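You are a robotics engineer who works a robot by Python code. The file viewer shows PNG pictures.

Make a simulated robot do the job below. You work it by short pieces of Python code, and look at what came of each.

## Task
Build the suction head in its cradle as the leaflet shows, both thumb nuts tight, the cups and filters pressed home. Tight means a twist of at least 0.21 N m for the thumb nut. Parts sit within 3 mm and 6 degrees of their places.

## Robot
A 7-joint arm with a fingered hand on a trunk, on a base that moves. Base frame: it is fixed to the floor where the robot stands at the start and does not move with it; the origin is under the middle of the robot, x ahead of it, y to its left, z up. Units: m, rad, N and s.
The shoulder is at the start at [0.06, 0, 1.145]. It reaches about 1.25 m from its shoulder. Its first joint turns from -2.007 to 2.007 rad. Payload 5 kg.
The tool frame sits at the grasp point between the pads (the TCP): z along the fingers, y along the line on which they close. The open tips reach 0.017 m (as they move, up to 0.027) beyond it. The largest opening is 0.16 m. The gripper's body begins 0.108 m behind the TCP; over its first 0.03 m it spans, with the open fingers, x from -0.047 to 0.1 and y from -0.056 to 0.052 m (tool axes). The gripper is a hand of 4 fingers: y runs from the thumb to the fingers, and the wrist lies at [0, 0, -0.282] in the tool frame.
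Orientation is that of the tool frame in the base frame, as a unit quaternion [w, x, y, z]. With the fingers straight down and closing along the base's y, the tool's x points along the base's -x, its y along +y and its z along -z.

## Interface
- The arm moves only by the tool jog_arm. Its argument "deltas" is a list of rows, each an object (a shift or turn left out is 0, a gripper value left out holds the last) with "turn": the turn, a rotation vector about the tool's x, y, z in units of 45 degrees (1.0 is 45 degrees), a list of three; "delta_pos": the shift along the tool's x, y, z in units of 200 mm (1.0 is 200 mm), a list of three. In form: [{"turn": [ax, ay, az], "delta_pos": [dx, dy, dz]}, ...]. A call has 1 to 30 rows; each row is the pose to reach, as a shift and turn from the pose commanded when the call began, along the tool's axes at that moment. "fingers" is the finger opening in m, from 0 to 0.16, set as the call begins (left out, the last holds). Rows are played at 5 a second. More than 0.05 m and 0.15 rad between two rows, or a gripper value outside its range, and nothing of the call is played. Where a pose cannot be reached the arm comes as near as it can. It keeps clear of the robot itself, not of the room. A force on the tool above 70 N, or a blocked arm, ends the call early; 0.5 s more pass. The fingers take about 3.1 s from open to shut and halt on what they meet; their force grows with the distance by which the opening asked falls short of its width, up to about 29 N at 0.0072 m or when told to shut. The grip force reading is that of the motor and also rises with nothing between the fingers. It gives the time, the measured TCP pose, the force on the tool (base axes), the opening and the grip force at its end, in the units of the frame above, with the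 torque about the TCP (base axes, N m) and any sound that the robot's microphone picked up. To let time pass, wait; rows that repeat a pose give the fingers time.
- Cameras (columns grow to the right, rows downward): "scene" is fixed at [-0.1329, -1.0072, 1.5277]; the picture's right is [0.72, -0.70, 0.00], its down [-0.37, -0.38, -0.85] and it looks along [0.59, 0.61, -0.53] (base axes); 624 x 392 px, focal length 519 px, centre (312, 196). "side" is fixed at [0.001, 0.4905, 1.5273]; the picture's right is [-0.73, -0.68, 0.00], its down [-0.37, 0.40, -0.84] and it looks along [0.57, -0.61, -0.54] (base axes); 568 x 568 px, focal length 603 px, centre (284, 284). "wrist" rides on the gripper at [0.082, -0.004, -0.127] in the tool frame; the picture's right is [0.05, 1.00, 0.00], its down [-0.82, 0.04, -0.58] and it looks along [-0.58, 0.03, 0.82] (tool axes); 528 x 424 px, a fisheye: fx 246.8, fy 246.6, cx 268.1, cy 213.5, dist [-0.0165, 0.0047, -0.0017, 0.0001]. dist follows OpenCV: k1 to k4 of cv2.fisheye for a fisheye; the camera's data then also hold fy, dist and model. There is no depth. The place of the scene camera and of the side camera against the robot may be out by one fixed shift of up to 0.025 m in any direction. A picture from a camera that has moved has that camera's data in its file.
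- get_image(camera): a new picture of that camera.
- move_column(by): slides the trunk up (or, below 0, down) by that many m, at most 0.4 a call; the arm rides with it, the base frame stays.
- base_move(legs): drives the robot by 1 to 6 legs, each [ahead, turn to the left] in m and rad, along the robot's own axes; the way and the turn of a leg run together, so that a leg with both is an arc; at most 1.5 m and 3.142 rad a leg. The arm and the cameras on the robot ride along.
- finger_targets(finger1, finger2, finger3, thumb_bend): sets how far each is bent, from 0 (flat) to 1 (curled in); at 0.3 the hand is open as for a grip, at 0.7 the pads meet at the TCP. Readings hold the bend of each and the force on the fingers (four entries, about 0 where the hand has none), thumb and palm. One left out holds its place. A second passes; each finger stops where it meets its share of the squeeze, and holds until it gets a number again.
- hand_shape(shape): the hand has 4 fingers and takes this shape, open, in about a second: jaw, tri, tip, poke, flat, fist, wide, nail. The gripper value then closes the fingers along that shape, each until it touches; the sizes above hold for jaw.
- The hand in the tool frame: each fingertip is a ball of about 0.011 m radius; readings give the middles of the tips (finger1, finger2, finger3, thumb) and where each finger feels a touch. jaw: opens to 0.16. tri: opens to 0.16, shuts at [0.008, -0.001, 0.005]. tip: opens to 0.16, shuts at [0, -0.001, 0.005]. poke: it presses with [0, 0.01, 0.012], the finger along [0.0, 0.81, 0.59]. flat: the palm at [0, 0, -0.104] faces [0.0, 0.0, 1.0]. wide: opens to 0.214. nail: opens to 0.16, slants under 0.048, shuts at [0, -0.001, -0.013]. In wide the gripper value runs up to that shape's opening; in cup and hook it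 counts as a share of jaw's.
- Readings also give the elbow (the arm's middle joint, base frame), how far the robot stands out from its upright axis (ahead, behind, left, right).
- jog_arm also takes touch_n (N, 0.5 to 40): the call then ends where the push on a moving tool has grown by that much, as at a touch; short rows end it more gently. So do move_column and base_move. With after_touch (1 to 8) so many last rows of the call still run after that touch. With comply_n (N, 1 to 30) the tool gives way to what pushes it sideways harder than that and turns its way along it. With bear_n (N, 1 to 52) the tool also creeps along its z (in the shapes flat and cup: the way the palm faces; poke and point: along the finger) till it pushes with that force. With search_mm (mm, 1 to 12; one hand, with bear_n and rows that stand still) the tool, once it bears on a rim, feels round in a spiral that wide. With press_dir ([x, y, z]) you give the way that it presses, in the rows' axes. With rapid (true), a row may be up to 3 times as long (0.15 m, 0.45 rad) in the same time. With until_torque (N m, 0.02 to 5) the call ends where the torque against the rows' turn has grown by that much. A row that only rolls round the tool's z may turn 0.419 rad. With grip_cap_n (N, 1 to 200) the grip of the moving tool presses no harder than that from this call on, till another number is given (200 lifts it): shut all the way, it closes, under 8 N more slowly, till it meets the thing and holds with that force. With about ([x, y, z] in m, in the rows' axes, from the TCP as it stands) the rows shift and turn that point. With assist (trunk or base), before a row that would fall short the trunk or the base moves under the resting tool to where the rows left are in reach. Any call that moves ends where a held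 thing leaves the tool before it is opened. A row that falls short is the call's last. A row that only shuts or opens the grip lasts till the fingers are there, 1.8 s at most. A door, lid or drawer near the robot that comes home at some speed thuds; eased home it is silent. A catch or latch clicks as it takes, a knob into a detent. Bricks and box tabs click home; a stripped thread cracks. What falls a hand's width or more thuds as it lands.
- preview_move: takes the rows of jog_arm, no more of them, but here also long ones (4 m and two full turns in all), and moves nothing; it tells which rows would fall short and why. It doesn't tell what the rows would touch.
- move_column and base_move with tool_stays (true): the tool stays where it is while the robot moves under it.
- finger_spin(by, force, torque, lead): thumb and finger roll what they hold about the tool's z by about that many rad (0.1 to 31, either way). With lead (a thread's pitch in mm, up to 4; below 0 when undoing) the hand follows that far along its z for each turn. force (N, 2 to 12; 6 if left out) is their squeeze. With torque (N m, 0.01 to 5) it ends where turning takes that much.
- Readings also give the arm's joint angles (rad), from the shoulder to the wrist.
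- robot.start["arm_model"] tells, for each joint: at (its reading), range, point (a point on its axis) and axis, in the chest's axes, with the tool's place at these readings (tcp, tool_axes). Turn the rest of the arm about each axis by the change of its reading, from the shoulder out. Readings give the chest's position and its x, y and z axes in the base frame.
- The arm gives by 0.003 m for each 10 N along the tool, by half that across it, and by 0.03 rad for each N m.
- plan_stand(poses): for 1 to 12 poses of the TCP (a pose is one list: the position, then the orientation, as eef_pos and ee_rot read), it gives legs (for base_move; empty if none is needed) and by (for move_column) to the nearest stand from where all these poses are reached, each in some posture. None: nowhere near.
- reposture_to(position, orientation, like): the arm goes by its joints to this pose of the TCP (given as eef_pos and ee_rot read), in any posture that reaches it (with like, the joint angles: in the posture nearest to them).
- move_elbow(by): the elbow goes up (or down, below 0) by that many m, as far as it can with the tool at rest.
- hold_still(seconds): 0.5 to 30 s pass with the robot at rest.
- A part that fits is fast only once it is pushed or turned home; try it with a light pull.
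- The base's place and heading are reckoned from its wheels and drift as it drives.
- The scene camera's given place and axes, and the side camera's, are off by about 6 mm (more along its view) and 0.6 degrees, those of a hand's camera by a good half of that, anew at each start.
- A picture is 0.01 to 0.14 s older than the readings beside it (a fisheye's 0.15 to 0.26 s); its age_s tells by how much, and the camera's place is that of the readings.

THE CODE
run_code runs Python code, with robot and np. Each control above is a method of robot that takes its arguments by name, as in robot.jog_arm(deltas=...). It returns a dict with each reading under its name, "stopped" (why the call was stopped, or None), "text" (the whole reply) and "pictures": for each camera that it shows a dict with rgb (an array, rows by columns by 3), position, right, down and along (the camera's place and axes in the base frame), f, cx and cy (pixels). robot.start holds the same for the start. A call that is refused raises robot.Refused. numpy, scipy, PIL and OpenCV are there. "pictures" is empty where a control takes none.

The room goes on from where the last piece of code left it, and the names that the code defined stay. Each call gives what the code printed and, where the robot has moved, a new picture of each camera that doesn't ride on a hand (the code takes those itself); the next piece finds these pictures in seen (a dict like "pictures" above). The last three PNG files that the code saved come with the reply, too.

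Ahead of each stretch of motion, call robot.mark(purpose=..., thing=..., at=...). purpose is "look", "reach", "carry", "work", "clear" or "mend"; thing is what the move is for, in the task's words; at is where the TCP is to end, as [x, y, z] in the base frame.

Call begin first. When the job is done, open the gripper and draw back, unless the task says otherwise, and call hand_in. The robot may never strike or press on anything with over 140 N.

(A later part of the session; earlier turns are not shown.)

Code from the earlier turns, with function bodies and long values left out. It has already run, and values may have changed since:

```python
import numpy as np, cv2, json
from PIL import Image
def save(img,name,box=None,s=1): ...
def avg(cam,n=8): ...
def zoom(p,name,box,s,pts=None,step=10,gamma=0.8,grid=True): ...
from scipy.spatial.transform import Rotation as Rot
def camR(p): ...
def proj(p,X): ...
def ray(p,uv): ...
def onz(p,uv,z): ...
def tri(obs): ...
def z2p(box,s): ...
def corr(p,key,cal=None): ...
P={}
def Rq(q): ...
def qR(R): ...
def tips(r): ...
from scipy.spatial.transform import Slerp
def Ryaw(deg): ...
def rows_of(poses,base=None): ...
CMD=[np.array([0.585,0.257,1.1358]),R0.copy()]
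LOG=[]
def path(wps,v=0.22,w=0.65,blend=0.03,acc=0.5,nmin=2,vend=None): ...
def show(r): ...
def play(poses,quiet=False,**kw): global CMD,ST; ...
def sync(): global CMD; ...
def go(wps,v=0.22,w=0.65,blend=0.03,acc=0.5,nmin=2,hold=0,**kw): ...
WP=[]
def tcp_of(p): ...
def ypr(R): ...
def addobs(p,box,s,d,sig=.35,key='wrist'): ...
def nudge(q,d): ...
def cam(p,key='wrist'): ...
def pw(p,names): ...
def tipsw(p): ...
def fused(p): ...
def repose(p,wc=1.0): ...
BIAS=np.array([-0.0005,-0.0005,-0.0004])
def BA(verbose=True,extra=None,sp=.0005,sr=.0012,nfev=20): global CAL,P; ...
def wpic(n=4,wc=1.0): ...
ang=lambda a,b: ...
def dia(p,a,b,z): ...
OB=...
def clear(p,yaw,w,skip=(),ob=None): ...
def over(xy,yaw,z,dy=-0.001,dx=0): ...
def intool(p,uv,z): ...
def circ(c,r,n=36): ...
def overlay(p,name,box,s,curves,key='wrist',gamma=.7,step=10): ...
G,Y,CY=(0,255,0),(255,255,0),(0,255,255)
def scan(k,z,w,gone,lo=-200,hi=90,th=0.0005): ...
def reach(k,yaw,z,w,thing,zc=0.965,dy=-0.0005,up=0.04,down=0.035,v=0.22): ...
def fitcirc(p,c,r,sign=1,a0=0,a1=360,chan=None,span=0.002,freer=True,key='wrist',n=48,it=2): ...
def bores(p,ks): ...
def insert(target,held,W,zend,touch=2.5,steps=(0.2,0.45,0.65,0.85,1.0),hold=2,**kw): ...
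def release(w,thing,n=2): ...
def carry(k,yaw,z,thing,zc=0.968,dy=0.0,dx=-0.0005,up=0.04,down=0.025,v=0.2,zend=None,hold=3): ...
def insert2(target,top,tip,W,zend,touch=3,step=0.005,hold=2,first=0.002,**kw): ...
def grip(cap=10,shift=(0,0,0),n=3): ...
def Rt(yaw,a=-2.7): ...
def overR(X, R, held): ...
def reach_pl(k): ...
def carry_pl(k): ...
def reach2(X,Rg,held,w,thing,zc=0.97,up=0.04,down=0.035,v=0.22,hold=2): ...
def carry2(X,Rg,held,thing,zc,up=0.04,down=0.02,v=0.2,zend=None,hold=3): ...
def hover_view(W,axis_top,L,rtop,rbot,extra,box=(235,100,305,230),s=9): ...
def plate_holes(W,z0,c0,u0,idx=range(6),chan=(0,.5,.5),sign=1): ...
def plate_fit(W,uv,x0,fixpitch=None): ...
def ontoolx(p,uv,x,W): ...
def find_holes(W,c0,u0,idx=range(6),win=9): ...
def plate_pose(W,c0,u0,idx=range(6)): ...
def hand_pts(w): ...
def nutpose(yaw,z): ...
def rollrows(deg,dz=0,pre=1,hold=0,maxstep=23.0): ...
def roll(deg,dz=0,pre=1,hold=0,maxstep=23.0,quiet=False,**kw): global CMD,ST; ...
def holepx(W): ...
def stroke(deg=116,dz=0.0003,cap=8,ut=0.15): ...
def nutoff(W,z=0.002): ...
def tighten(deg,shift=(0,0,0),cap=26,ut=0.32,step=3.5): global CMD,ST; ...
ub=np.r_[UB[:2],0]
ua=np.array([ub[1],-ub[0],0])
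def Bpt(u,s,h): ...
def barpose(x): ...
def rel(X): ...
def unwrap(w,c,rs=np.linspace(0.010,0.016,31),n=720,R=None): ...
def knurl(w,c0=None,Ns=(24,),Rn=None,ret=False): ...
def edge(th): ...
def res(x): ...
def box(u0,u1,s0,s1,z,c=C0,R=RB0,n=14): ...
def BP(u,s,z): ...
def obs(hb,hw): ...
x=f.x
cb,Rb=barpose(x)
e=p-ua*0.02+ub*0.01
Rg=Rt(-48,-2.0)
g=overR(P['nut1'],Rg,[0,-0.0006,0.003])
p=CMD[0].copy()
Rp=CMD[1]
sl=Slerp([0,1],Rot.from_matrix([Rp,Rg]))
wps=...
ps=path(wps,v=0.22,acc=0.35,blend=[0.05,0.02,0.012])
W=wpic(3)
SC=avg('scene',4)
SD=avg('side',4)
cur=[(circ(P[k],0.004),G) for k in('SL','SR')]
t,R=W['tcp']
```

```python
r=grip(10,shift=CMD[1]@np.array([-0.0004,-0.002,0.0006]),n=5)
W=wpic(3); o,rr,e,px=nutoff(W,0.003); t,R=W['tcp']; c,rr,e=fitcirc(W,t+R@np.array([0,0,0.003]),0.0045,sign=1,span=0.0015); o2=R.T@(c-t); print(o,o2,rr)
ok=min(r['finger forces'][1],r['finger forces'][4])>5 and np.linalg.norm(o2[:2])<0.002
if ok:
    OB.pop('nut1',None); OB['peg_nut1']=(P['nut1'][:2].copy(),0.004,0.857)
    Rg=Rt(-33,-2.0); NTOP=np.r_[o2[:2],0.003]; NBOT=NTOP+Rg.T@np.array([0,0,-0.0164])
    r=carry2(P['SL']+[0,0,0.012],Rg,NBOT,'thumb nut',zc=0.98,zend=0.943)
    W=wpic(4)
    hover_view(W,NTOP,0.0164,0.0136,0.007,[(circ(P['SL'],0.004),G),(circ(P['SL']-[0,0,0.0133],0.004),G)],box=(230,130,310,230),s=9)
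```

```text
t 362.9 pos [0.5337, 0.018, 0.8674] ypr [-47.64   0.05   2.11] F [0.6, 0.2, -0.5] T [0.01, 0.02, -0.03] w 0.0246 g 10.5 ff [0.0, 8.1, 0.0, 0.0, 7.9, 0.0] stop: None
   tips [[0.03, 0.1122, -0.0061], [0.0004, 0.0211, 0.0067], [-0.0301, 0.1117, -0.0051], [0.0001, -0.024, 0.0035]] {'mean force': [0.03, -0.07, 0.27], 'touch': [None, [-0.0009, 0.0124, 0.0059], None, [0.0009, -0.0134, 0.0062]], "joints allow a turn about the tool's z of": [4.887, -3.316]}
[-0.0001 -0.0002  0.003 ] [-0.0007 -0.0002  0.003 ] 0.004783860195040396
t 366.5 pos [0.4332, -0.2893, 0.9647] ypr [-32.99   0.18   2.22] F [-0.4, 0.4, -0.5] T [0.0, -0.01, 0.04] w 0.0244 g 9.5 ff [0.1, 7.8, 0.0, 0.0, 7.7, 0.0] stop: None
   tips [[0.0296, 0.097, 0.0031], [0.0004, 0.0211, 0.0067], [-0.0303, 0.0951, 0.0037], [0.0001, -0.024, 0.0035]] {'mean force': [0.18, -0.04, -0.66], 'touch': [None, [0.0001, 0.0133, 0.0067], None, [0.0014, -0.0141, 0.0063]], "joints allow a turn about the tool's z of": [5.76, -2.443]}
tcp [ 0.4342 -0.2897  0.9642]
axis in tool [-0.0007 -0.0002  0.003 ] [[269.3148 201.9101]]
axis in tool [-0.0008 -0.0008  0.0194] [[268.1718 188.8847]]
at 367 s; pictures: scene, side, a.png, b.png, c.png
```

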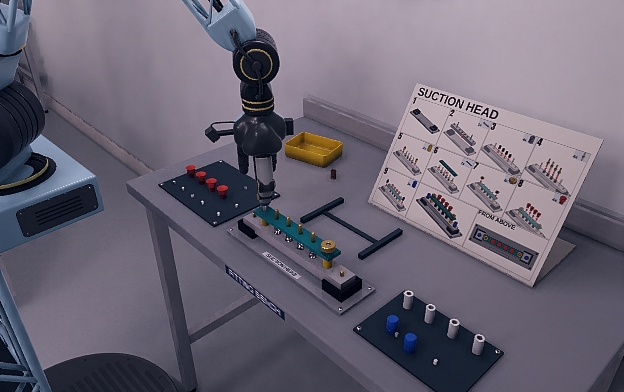

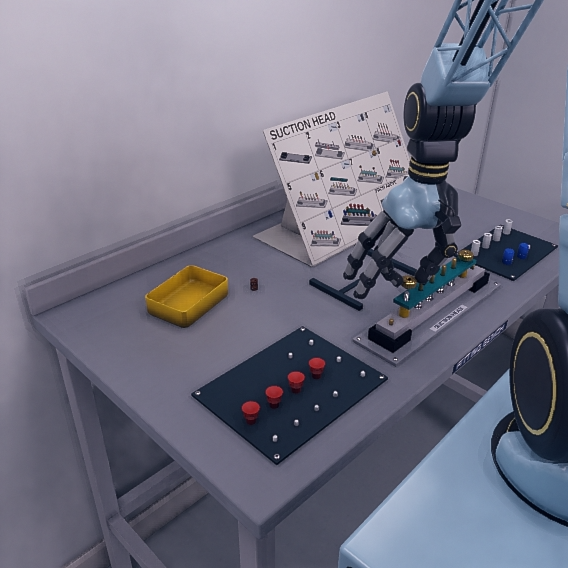

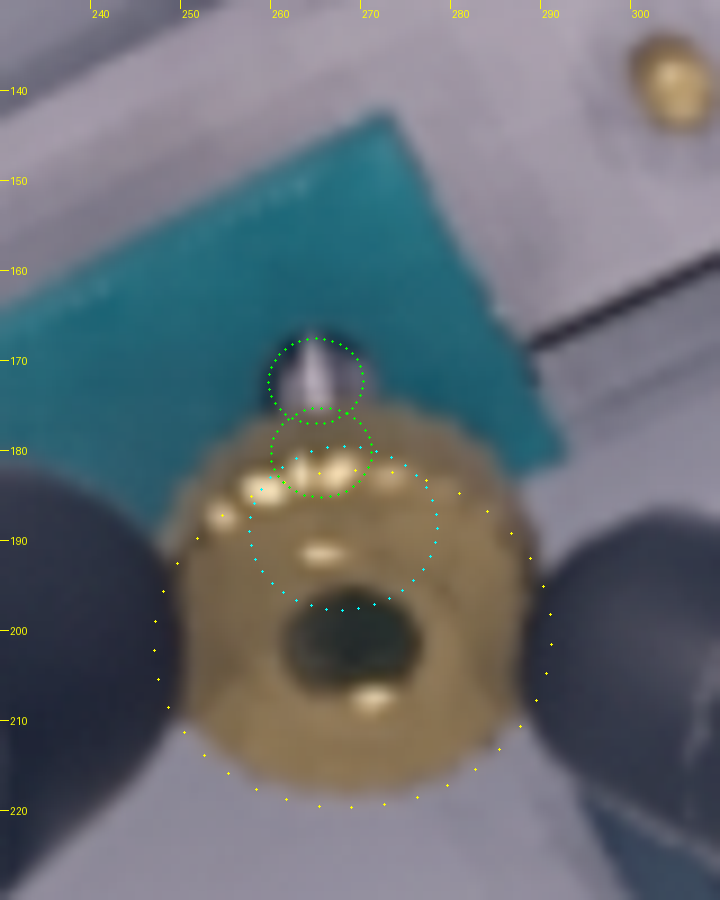

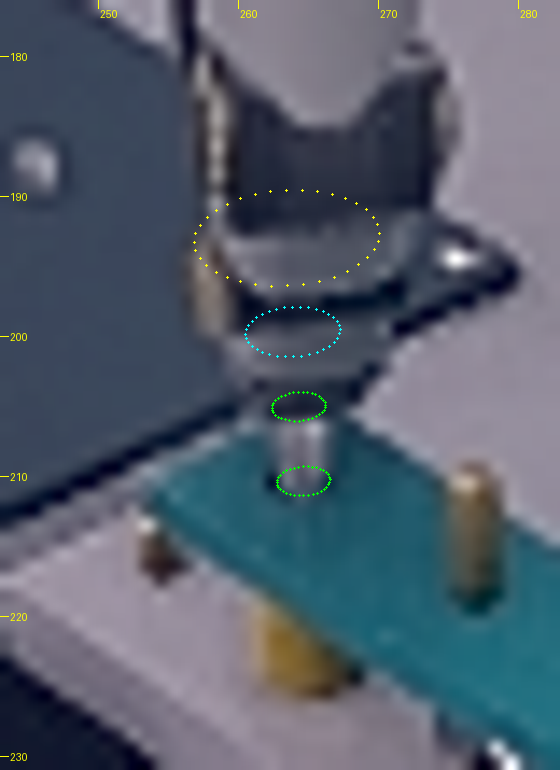

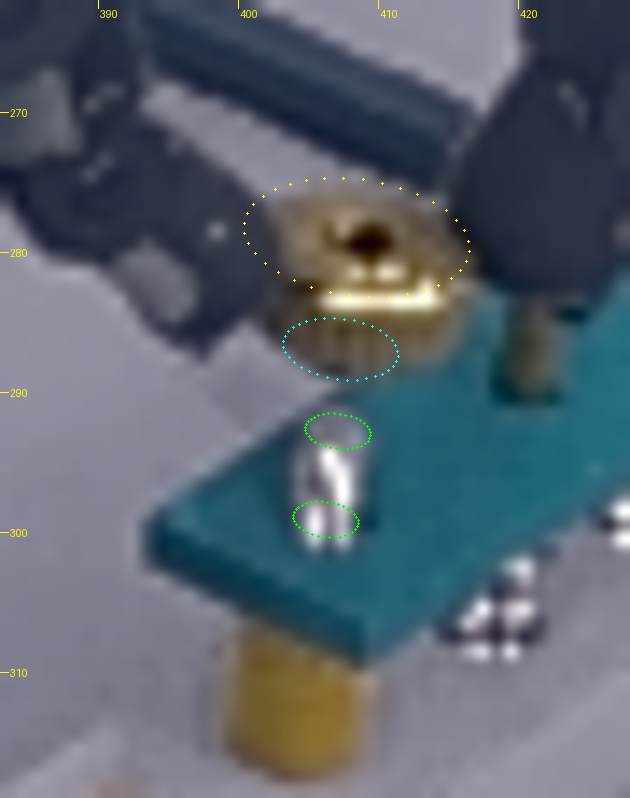

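```python
top=np.array([-0.0003,-0.0004,0.0035]); bot=top+W['tcp'][1].T@np.array([0,0,-0.0164])
r=insert2(P['SL'],top,bot,W,zend=0.940,touch=3,step=0.003,hold=2)
W=wpic(4)
hover_view(W,top,0.0164,0.0136,0.007,[(circ(P['SL'],0.004),G)],box=(200,130,310,230),s=8)
```

```text
corr mm [-0.19 -1.09] tilt deg [-0. -0.  0.] dz 0.0242
t 368.9 pos [0.4347, -0.2914, 0.9444] ypr [-32.99   0.29   2.18] F [-0.2, 0.2, 1.5] T [-0.02, 0.0, 0.01] w 0.0244 g 10.1 ff [0.0, 9.0, 0.1, 0.0, 8.8, 0.0] stop: stopped in row 9: the force on the tool changed by as much as was asked; the commanded pose now lies on the row's line, as far along as the tool got
   tips [[0.0296, 0.097, 0.0031], [0.0004, 0.0211, 0.0067], [-0.0303, 0.0951, 0.0037], [0.0001, -0.024, 0.0035]] {'touch': [None, [-0.0001, 0.0132, 0.0072], None, [0.0017, -0.0144, 0.0066]], "joints allow a turn about the tool's z of": [5.76, -2.443], 'stopped in row 9': "the force on the tool changed by as much as was asked; the commanded pose now lies on the row's line, as far along as the tool got"}
tcp [ 0.434  -0.2912  0.9444]
axis in tool [-0.0003 -0.0004  0.0035] [[269.0116 200.8864]]
axis in tool [-0.0004 -0.001   0.0199] [[267.9057 188.0078]]
at 369 s; pictures: scene, side, a.png, b.png, c.png
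```

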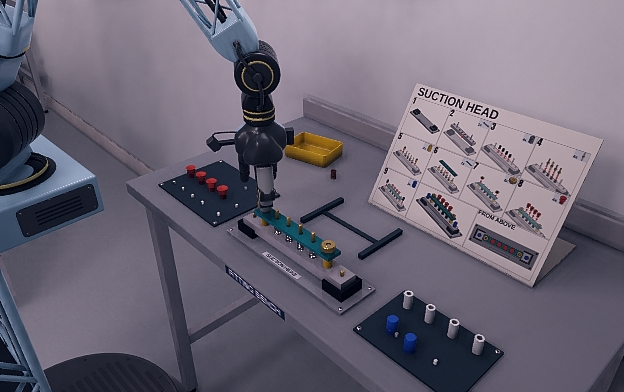

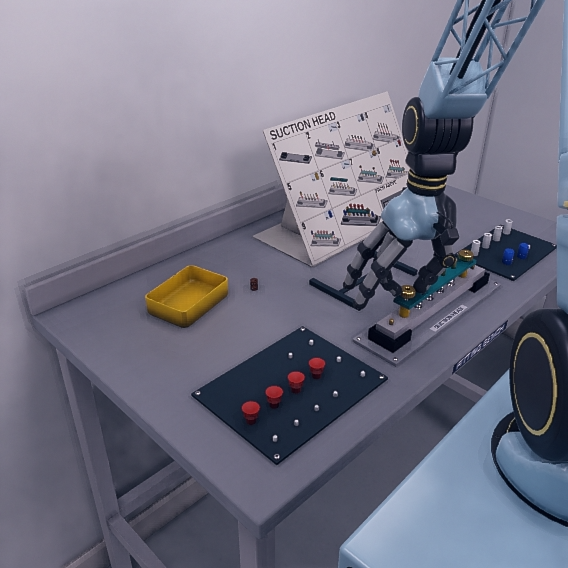

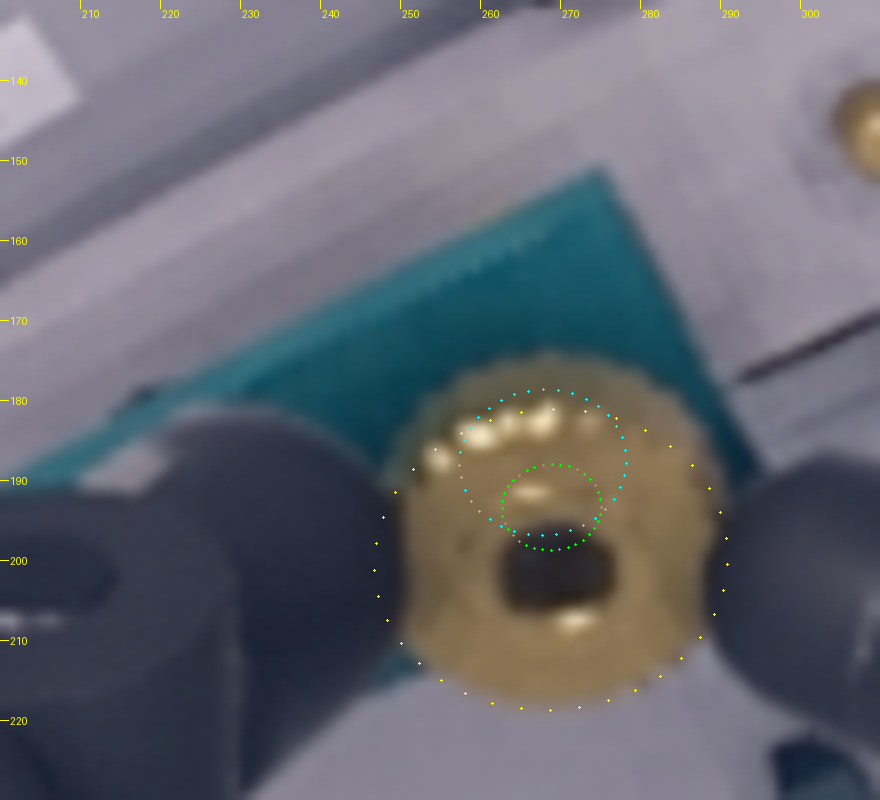

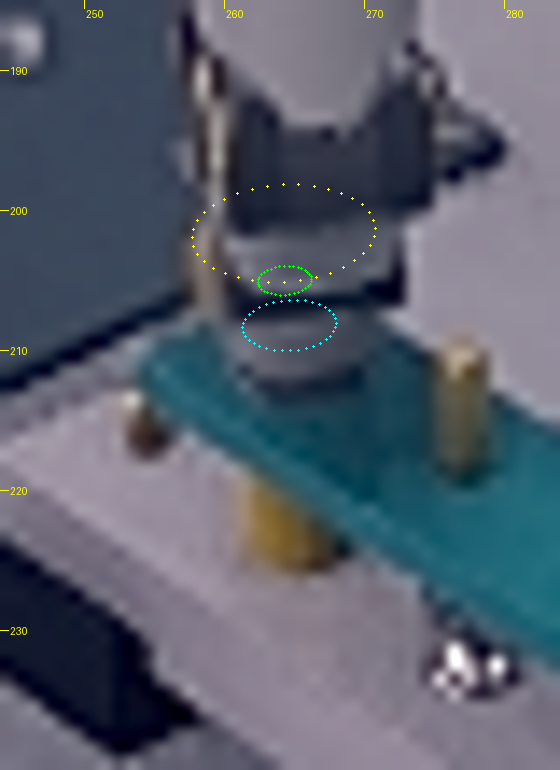

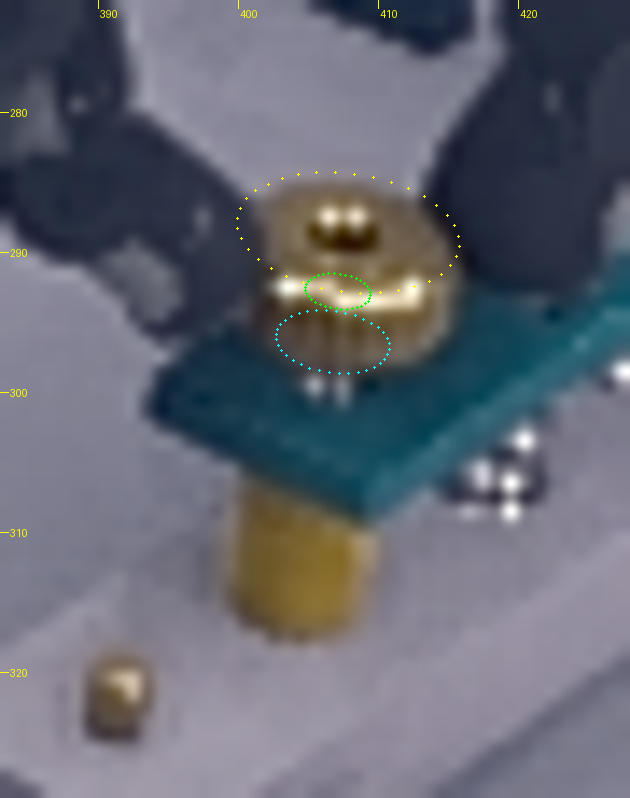

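```python
e=np.array([0,-0.0005,0.005]); A=CMD[0]+CMD[1]@e; Rs=CMD[1].copy()
robot.mark(purpose='work',thing='thumb nut',at=[A[0],A[1],0.937])
n=15; vel=np.minimum(1,np.minimum((np.arange(n)+1)/2,(n-np.arange(n))/2)); s=np.cumsum(vel)/vel.sum()
ps=[]
for u in s:
    R=Rot.from_euler('z',-118*u,degrees=True).as_matrix()@Rs; ps.append((A-[0,0,0.0007*u]-R@e,R))
print(np.diff(np.r_[0,s]).max()*np.radians(118))
r=play(ps,until_torque=0.12)
W=wpic(3); zoom(W,'b.png',(208,150,328,250),7); print(holepx(W),nutoff(W,0.003))
Image.fromarray(W['rgb']).resize((1056,848),Image.BICUBIC).save('a.png')
```

```text
0.14710632266809368
t 372.3 pos [0.4345, -0.2905, 0.9431] ypr [-150.68    0.06    2.03] F [-0.2, 0.5, 0.9] T [0.02, -0.01, 0.01] w 0.024 g 10.5 ff [0.0, 7.9, 0.0, 0.0, 8.8, 0.0] stop: None
   tips [[0.0296, 0.097, 0.0031], [0.0004, 0.0211, 0.0067], [-0.0303, 0.0951, 0.0037], [0.0001, -0.024, 0.0035]] {'touch': [None, [-0.001, 0.0132, 0.0069], None, [0.0019, -0.0152, 0.0056]], "joints allow a turn about the tool's z of": [3.665, -4.538]}
(array([268.72, 201.18]), np.float64(4.57)) (array([ 0.0007, -0.0005,  0.003 ]), np.float64(0.013379381886885965), np.float64(0.00023507296379008096), array([268.9897, 199.9159]))
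at 372 s; pictures: scene, side, b.png, a.png
```

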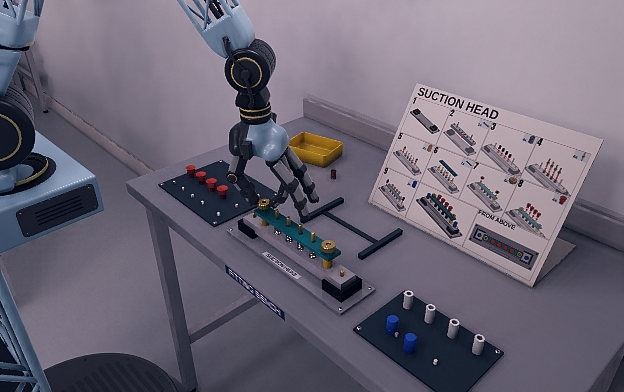

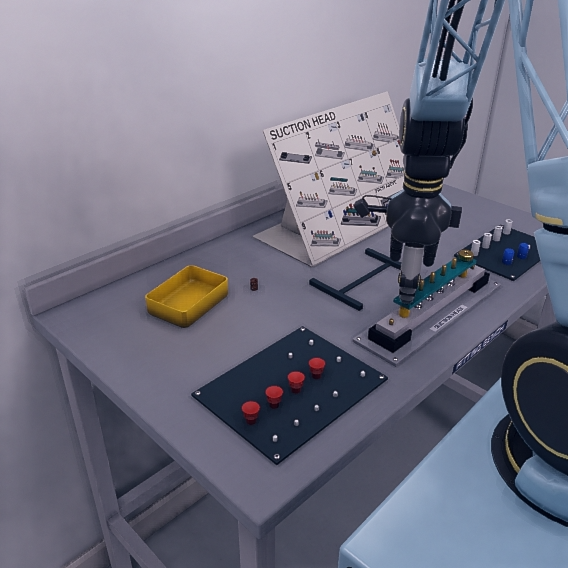

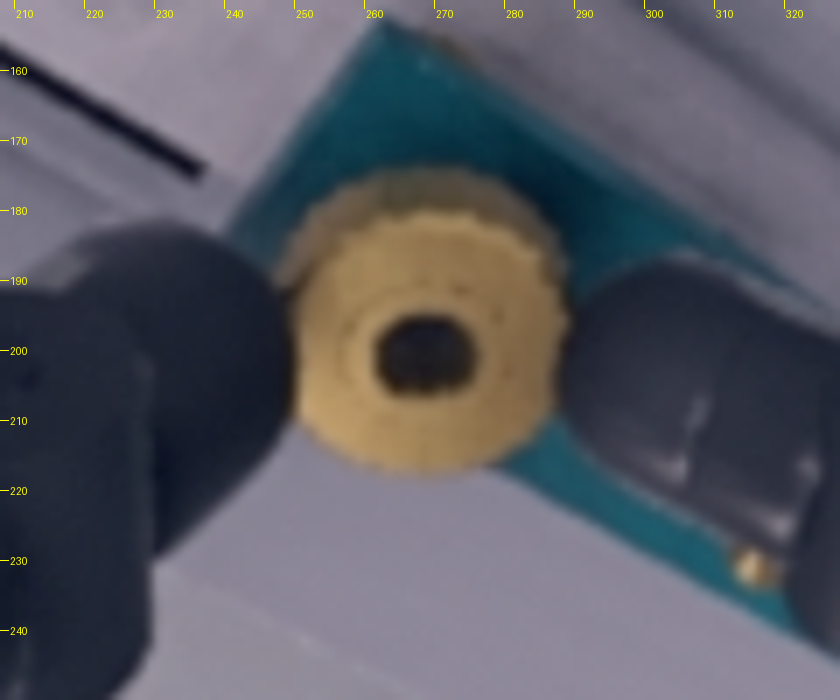

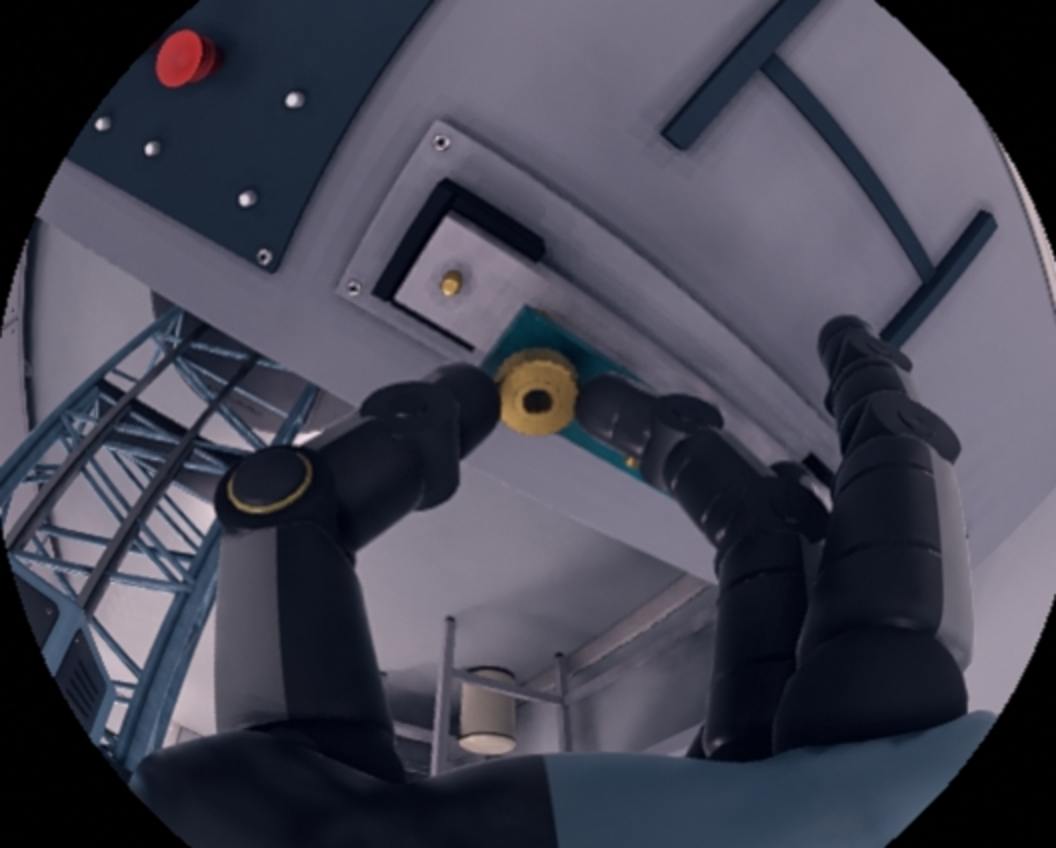

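```python
AX=(A+BIAS)[:2].copy(); print(AX)
ps=[(CMD[0].copy(),CMD[1].copy())]
for yw,z in zip([-145,-128,-106,-84,-62,-43,-33],[0.9428,0.9424,0.942,0.9417,0.9414,0.9414,0.9414]): ps.append(nutpose(yw,z))
r=play(ps,fingers=0.036,quiet=True)
W=wpic(2); print(holepx(W),nutoff(W))
r=roll(118,0.00045,pre=1,fingers=0.0,grip_cap_n=8,until_torque=0.11)
for i in range(5):
    if r['stopped'] or r['torque'][2]>0.085: break
    r=stroke(118,0.00045,8,0.11)
    W=wpic(2); print(holepx(W),CMD[0]+BIAS)
zoom(W,'b.png',(208,150,328,250),7)
SC=avg('scene',4); zoom(SC,'a.png',(235,180,295,240),12)
```

```text
[ 0.4332 -0.2921]
(array([269.66, 202.48]), np.float64(4.42)) (array([ 0.0001, -0.0003,  0.002 ]), np.float64(0.013620076305851962), np.float64(0.00012807108723360652), array([269.2552, 201.6621]))
t 378.1 [0.4344, -0.2911, 0.9408] [-151.3    0.2   -0.2] F [-3.2, -0.8, 0.5] None T [-0.03, -0.01, 0.03] w 0.0214 ff [0.0, 7.0, 0.0, 0.1, 8.0, 0.0] touch [None, [-0.0012, 0.0129, 0.0063], None, [0.0009, -0.0145, 0.0043]] stop None []
t 383.9 [0.4344, -0.2914, 0.9417] [-151.1    0.2    0.1] F [-2.5, -0.3, -0.2] None T [0.01, -0.01, 0.03] w 0.0218 ff [0.1, 6.9, 0.0, 0.0, 8.1, 0.0] touch [None, [-0.0002, 0.0132, 0.0059], None, [0.0013, -0.0144, 0.0048]] stop None []
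(array([268.14, 202.62]), np.float64(4.57)) [ 0.4335 -0.2926  0.9405]
t 389.8 [0.4335, -0.2922, 0.9396] [-151.2    0.3    0.1] F [-1.7, -0.2, 0.3] None T [-0.03, 0.03, 0.05] w 0.0232 ff [0.0, 6.9, 0.0, 0.0, 7.8, 0.0] touch [None, [-0.0012, 0.0131, 0.0055], None, [0.0011, -0.0154, 0.0045]] stop None []
(array([269.25, 203.31]), np.float64(4.72)) [ 0.4335 -0.2926  0.9401]
t 396.0 [0.4341, -0.2908, 0.9387] [-151.     0.3   -0.1] F [-2.6, -2.1, -0.4] None T [-0.03, -0.02, 0.0] w 0.0221 ff [0.1, 7.7, 0.1, 0.1, 8.2, 0.0] touch [None, [-0.0017, 0.0131, 0.0072], None, [0.0013, -0.0156, 0.0038]] stop None []
(array([268.99, 202.86]), np.float64(4.71)) [ 0.4335 -0.2926  0.9396]
t 401.5 [0.4341, -0.292, 0.9396] [-151.1    0.3   -0.2] F [-2.2, 1.2, 0.3] None T [0.0, -0.05, 0.0] w 0.0233 ff [0.1, 6.5, 0.1, 0.0, 8.4, 0.0] touch [None, [0.0004, 0.0127, 0.0054], None, [0.0024, -0.0149, 0.0034]] stop None []
(array([268.87, 202.17]), np.float64(4.74)) [ 0.4335 -0.2926  0.9392]
t 406.9 [0.4332, -0.2919, 0.9405] [-151.1    0.3   -0.3] F [-2.6, 1.2, 0.0] None T [0.02, 0.03, 0.0] w 0.0227 ff [0.1, 6.5, 0.0, 0.0, 8.1, 0.0] touch [None, [0.0007, 0.0133, 0.0062], None, [0.0007, -0.0147, 0.0047]] stop None []
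(array([268.97, 201.26]), np.float64(4.6)) [ 0.4335 -0.2926  0.9387]
at 407 s; pictures: scene, side, b.png, a.png
```

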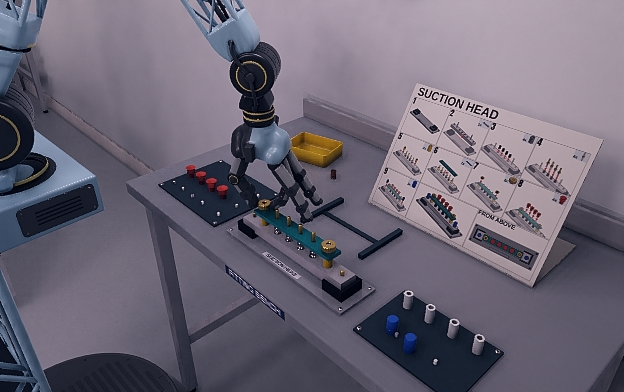

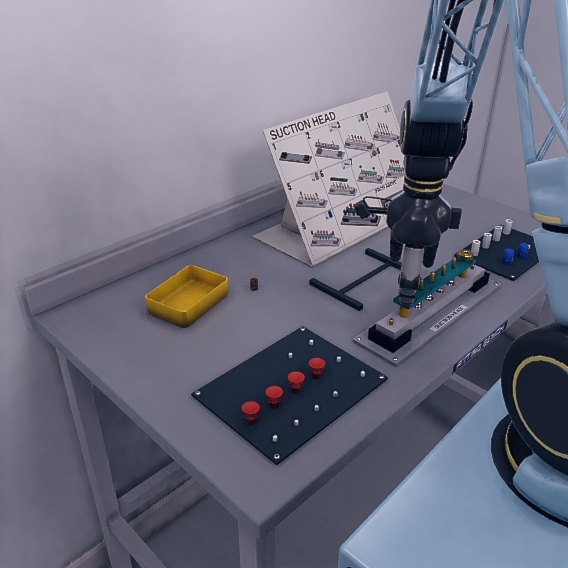

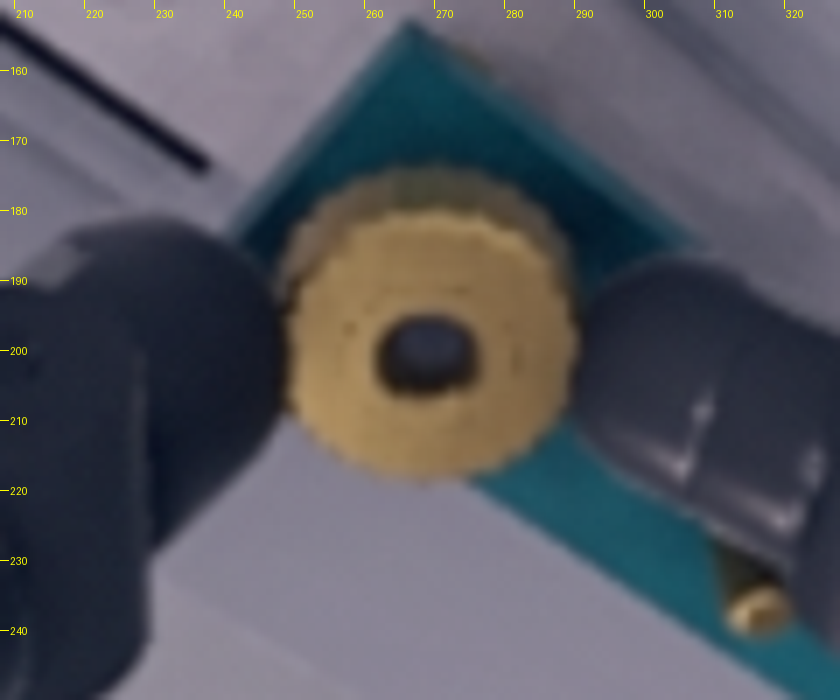

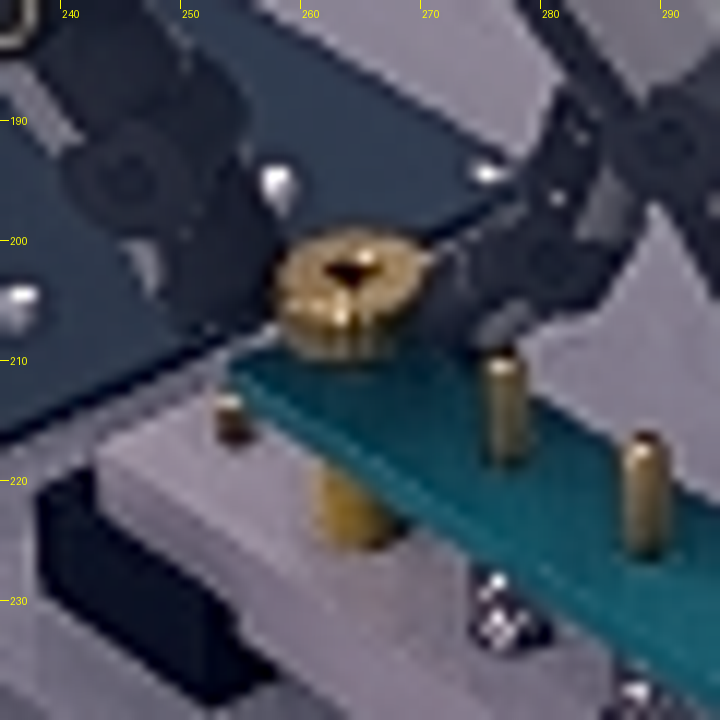

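```python
for i in range(6):
    dz=min(0.00045,max(0,(CMD[0]+BIAS)[2]-0.9372))
    r=stroke(118,dz,8,0.10)
    W=wpic(2); print(holepx(W),CMD[0]+BIAS,knurl(W))
    if r['stopped'] or r['torque'][2]>0.085: break
print(r['text'])
zoom(W,'b.png',(208,150,328,250),7)
SC=avg('scene',4); zoom(SC,'a.png',(235,180,295,240),12)
```

```text
t 412.5 [0.4333, -0.2903, 0.9384] [-151.3    0.1   -0.4] F [-3.3, 1.3, 2.0] None T [-0.01, -0.01, 0.0] w 0.023 ff [0.0, 6.4, 0.0, 0.1, 8.7, 0.0] touch [None, [0.0007, 0.0147, 0.0066], None, [0.0003, -0.0135, 0.0041]] stop None []
(array([270.37, 202.41]), np.float64(4.69)) [ 0.4335 -0.2926  0.9383] [(24, np.float64(1.52), np.float64(4.4))]
t 418.0 [0.4353, -0.2913, 0.9397] [-151.3    0.2   -0.3] F [-3.0, 0.2, -0.9] None T [0.0, 0.03, 0.04] w 0.0229 ff [0.0, 6.4, 0.0, 0.0, 7.7, 0.0] touch [None, [0.0009, 0.0118, 0.0063], None, [0.0001, -0.0147, 0.0038]] stop None []
(array([268.38, 202.09]), np.float64(4.59)) [ 0.4335 -0.2926  0.9378] [(24, np.float64(1.5), np.float64(10.4))]
t 423.8 [0.4356, -0.2914, 0.9378] [-151.3    0.3   -0.1] F [-2.9, 3.4, -0.3] None T [0.04, 0.01, 0.01] w 0.0205 ff [0.0, 6.8, 0.0, 0.0, 10.8, 0.1] touch [None, [0.0, 0.0128, 0.0054], None, [0.0, -0.0136, 0.0052]] stop None []
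(array([268.95, 202.81]), np.float64(4.6)) [ 0.4335 -0.2926  0.9374] [(24, np.float64(2.08), np.float64(12.9))]
t 429.8 [0.4353, -0.2909, 0.9383] [-150.9    0.1    0. ] F [-2.1, 0.0, -0.8] None T [-0.01, 0.02, 0.06] w 0.0228 ff [0.1, 6.4, 0.0, 0.0, 7.6, 0.0] touch [None, [-0.0008, 0.0123, 0.0059], None, [0.0011, -0.0149, 0.0039]] stop None []
(array([268.09, 203.13]), np.float64(4.79)) [ 0.4335 -0.2926  0.9372] [(24, np.float64(0.7), np.float64(2.7))]
t 435.5 [0.4357, -0.2921, 0.9374] [-151.    -0.1   -0. ] F [-2.1, -1.3, -0.6] None T [-0.05, -0.01, 0.04] w 0.022 ff [0.1, 7.4, 0.0, 0.0, 7.6, 0.0] touch [None, [-0.0007, 0.013, 0.0074], None, [0.0015, -0.0153, 0.0036]] stop None []
(array([268.3 , 202.03]), np.float64(4.57)) [ 0.4335 -0.2926  0.9372] [(24, np.float64(1.69), np.float64(5.8))]
t 441.0 [0.4346, -0.2924, 0.9391] [-151.2    0.1   -0.2] F [-3.6, -1.5, 0.7] None T [0.03, 0.03, 0.09] w 0.025 ff [0.1, 5.7, 0.0, 0.0, 7.8, 0.0] touch [None, [0.0015, 0.0136, 0.0048], None, [0.0025, -0.0154, 0.0048]] stop None []
(array([268.25, 199.86]), np.float64(4.73)) [ 0.4335 -0.2926  0.9372] [(24, np.float64(1.71), np.float64(13.2))]
t: 441.0
eef_pos: [0.4346, -0.2924, 0.9391]
ee_rot: [-0.002, 0.969, 0.249, 0.0]
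contact_force: [-3.6, -1.5, 0.7]
torque: [0.03, 0.03, 0.09]
gripper_width: 0.025
gripper_force: 8.3
shape: tip
bend: [0.23, 0.65, 0.27, 0.63]
finger forces: [0.1, 5.7, 0.0, 0.0, 7.8, 0.0]
fingertips: [[0.0294, 0.1007, 0.0015], [-0.0001, 0.0211, 0.0059], [-0.0304, 0.0942, 0.0047], [-0.0001, -0.025, 0.0045]]
touch: [-, [0.0015, 0.0136, 0.0048], -, [0.0025, -0.0154, 0.0048]]
joint angles: [0.368, 0.365, -0.337, 2.276, 0.241, 0.534, 0.173]
elbow: [0.2573, -0.0935, 1.595]
joints allow a turn about the tool's z of: [3.665, -4.538]
trunk travel left (down, up): [-0.5, 0.49]
robot x, y, heading: [-0.0015, 0.0009, -0.001]
stands out: [0.531, 0.31, 0.35, 0.406]
chest position: [-0.0001, 0.0002, 1.1455]
chest axes: [[1.0, 0.0, 0.0001], [0.0, 1.0, 0.0001], [-0.0001, -0.0001, 1.0]]
at 441 s; pictures: scene, side, b.png, a.png
```

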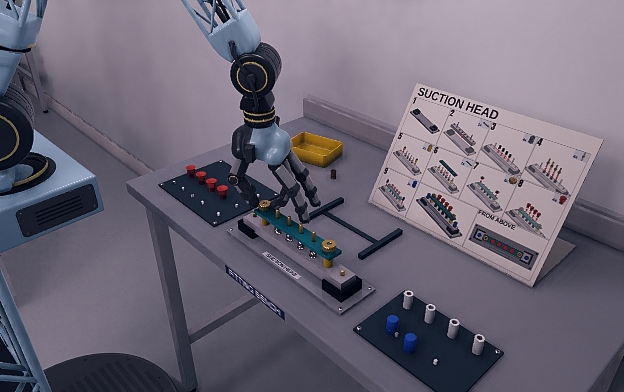

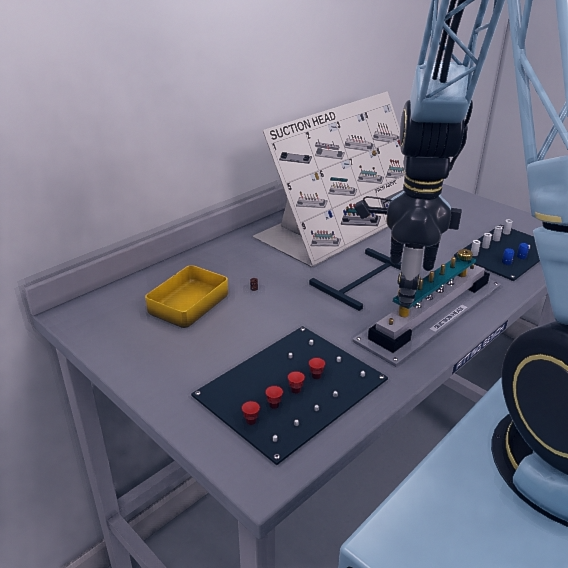

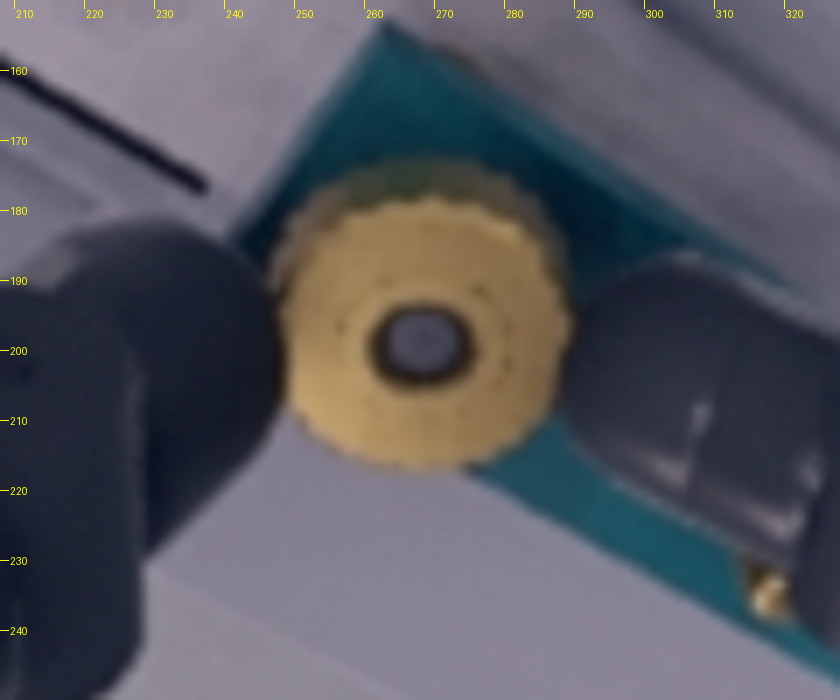

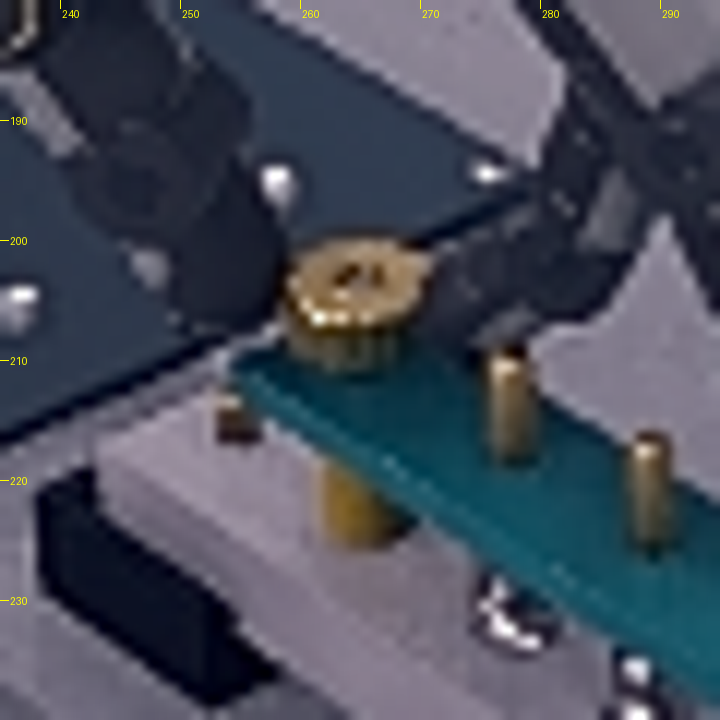

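```python
r=roll(-77,0.0012,pre=1,hold=1,fingers=0.036)
W=wpic(3); zoom(W,'b.png',(208,150,328,250),7); o,rr,e,px=nutoff(W); print(o,rr,px,holepx(W),knurl(W),W['tcp'][0])
```

```text
t 444.1 [0.4346, -0.2913, 0.9359] [-73.5   0.1   0.1] F [0.1, -1.2, 0.1] None T [0.0, -0.02, 0.0] w 0.0357 ff [0.0, 0.0, 0.0, 0.0, 0.1, 0.1] touch None stop None []
[-0.0001 -0.0003  0.002 ] 0.0137168579101762 [269.1874 201.9167] (array([269.59, 202.48]), np.float64(4.53)) [(24, np.float64(2.43), np.float64(1.2))] [ 0.4339 -0.291   0.9358]
at 444 s; pictures: scene, side, b.png
```

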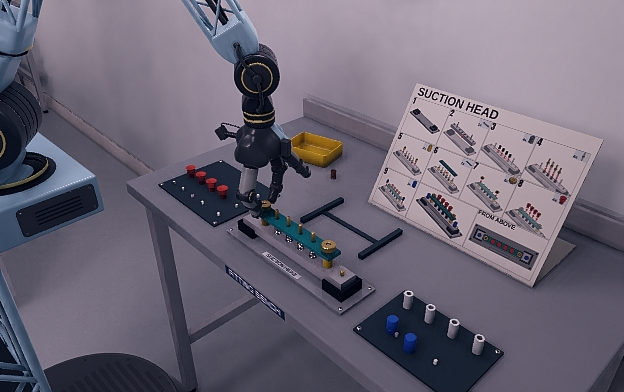

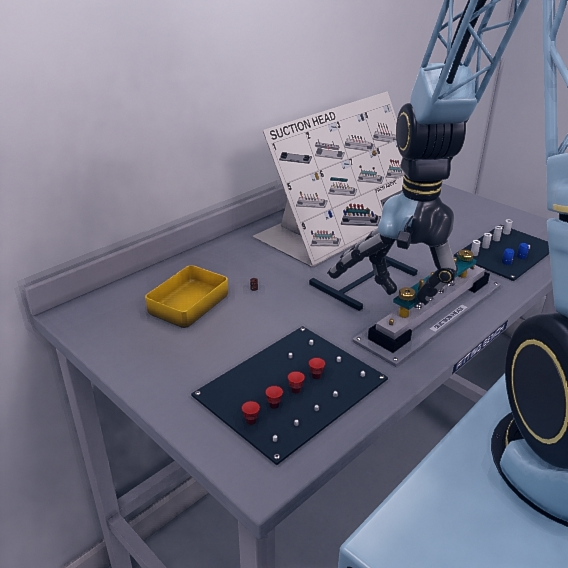

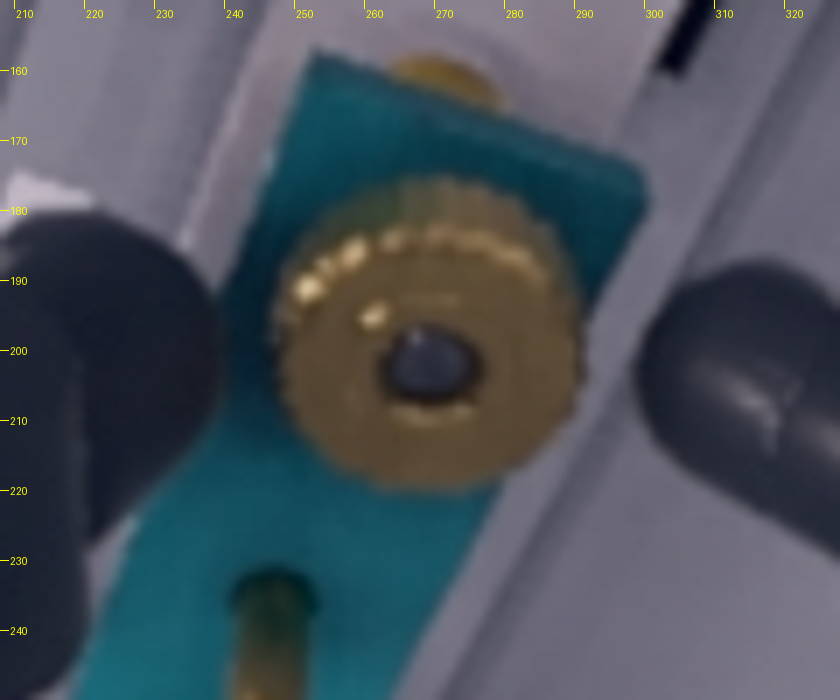

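```python
def tread(r,n=0):
    T=[r['torque'][2]]
    return T
TT=[]
for i in range(4):
    kw=dict(fingers=0.0,grip_cap_n=26) if i==0 else {}
    r=roll(10,0,pre=1 if i==0 else 0,hold=0,maxstep=4.0,until_torque=0.33-(max(TT[-1],0) if TT else 0),**kw)
    W=wpic(2); o,rr,e,px=nutoff(W); TT.append(r['torque'][2]); print('   ',o,px,knurl(W))
    if r['stopped'] or TT[-1]>=0.29 or o[0]>0.0025: break
zoom(W,'b.png',(208,150,328,250),7)
SC=avg('scene',4); zoom(SC,'a.png',(230,190,380,310),7)
```

```text
t 447.0 [0.4342, -0.2914, 0.9357] [-83.3   0.3   0.2] F [-0.4, -0.4, -3.1] None T [0.02, -0.08, 0.2] w 0.0213 ff [0.1, 22.8, 0.0, 0.0, 23.6, 0.0] touch [None, [0.0002, 0.0132, 0.0053], None, [0.0, -0.0136, 0.0043]] stop None []
    [-0.0006 -0.0001  0.002 ] [269.416  202.6055] [(24, np.float64(0.93), np.float64(12.0))]
t 448.0 [0.4343, -0.2916, 0.9358] [-93.5   0.3   0.2] F [-1.1, 0.1, -2.5] None T [0.03, -0.01, 0.24] w 0.0212 ff [0.0, 23.4, 0.1, 0.0, 24.4, 0.0] touch [None, [0.0005, 0.0134, 0.006], None, [0.0005, -0.0143, 0.0049]] stop None []
    [-0.0002 -0.0001  0.002 ] [269.5082 202.0979] [(24, np.float64(0.92), np.float64(2.6))]
t 449.0 [0.4344, -0.2921, 0.9372] [-103.2    0.3    0.1] F [-1.8, 1.1, -3.0] None T [0.03, -0.06, 0.29] w 0.0212 ff [0.0, 23.6, 0.0, 0.0, 24.6, 0.1] touch [None, [-0.0004, 0.0138, 0.0062], None, [0.0008, -0.0139, 0.0041]] stop None []
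    [ 0.0013 -0.0006  0.002 ] [268.8676 199.9725] [(24, np.float64(0.77), np.float64(6.8))]
at 449 s; pictures: scene, side, b.png, a.png
```

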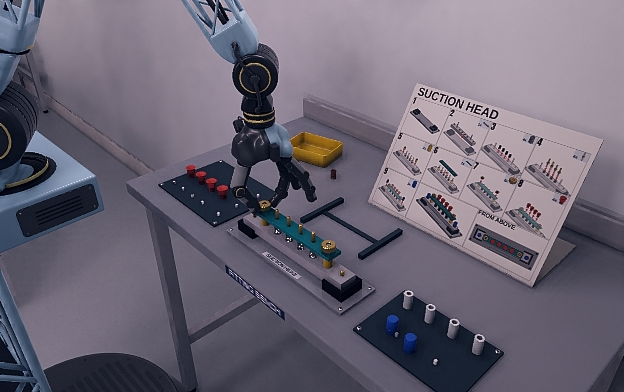

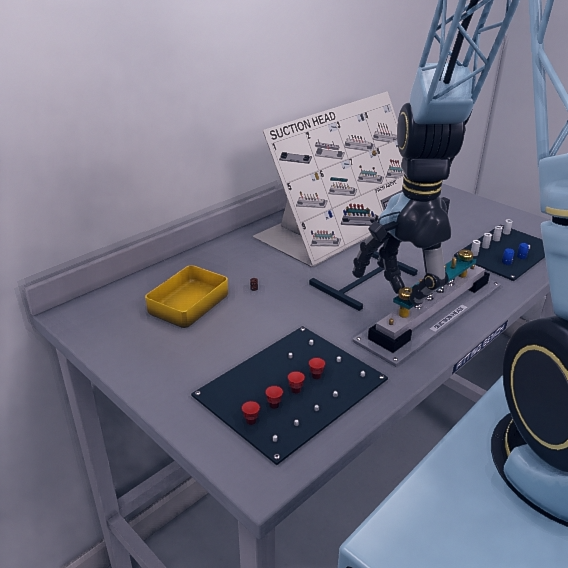

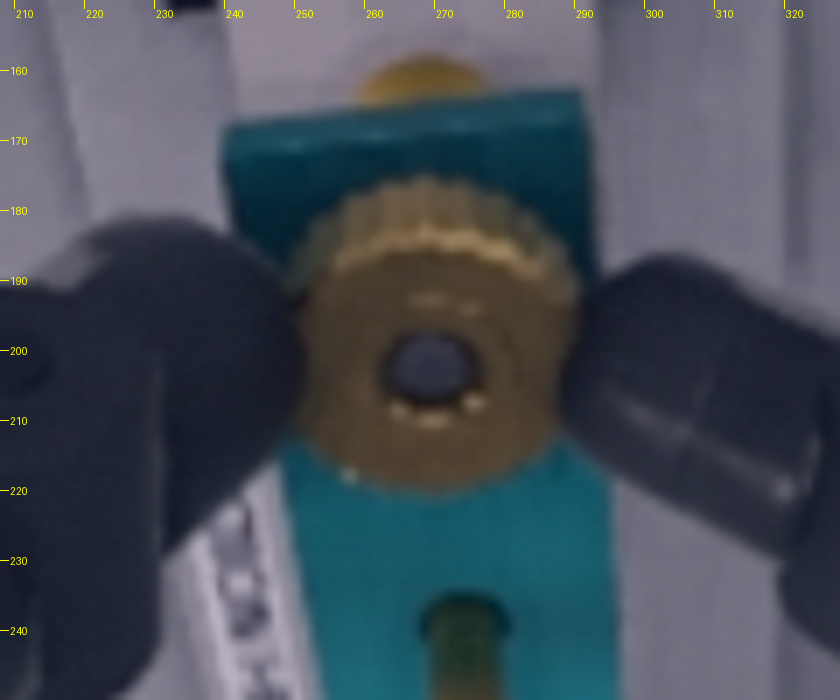

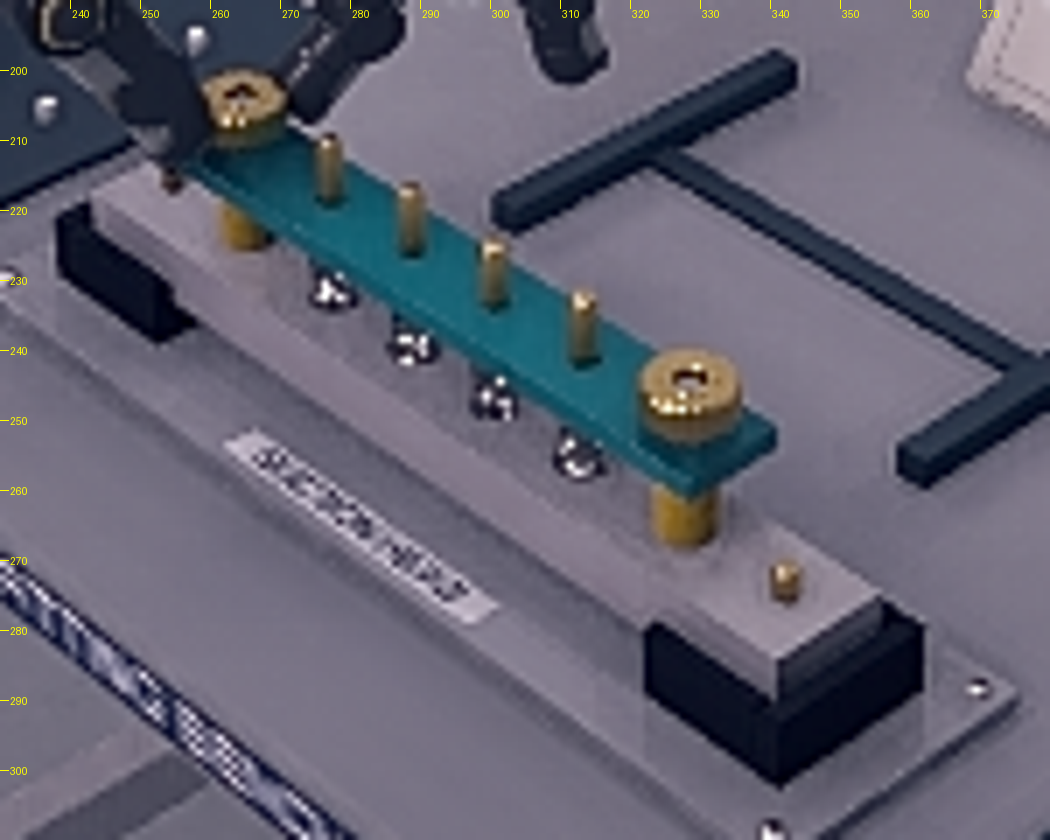

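```python
for i in range(2):
    r=robot.hold_still(seconds=0.5); ST=r; print(r['t'],r.get('mean force'),r['torque'])
import re
print(set(l for t in LOG for l in t.split('\n') if re.search('sound|heard|crack|click|thud|micro',l)))
SC=avg('scene',8); SD=avg('side',8)
def prof(c,pr): return [(circ(c-[0,0,d],r),Y) for d,r in pr]
zoom(SD,'a.png',(236,350,332,430),11,gamma=0.6)
zoom(SC,'b.png',(370,160,540,275),7,gamma=0.9)
w=[w for w in WP if abs(w['st']['t']-372.3)<0.3][0]; zoom(w,'c.png',(70,5,120,50),16,gamma=0.7)
```

```text
449.5 [-0.97, 0.44, -3.38] [-0.02, -0.03, 0.26]
450.0 [-0.53, 0.31, -3.49] [0.0, -0.05, 0.28]
set()
at 450 s; pictures: scene, side, a.png, b.png, c.png
```

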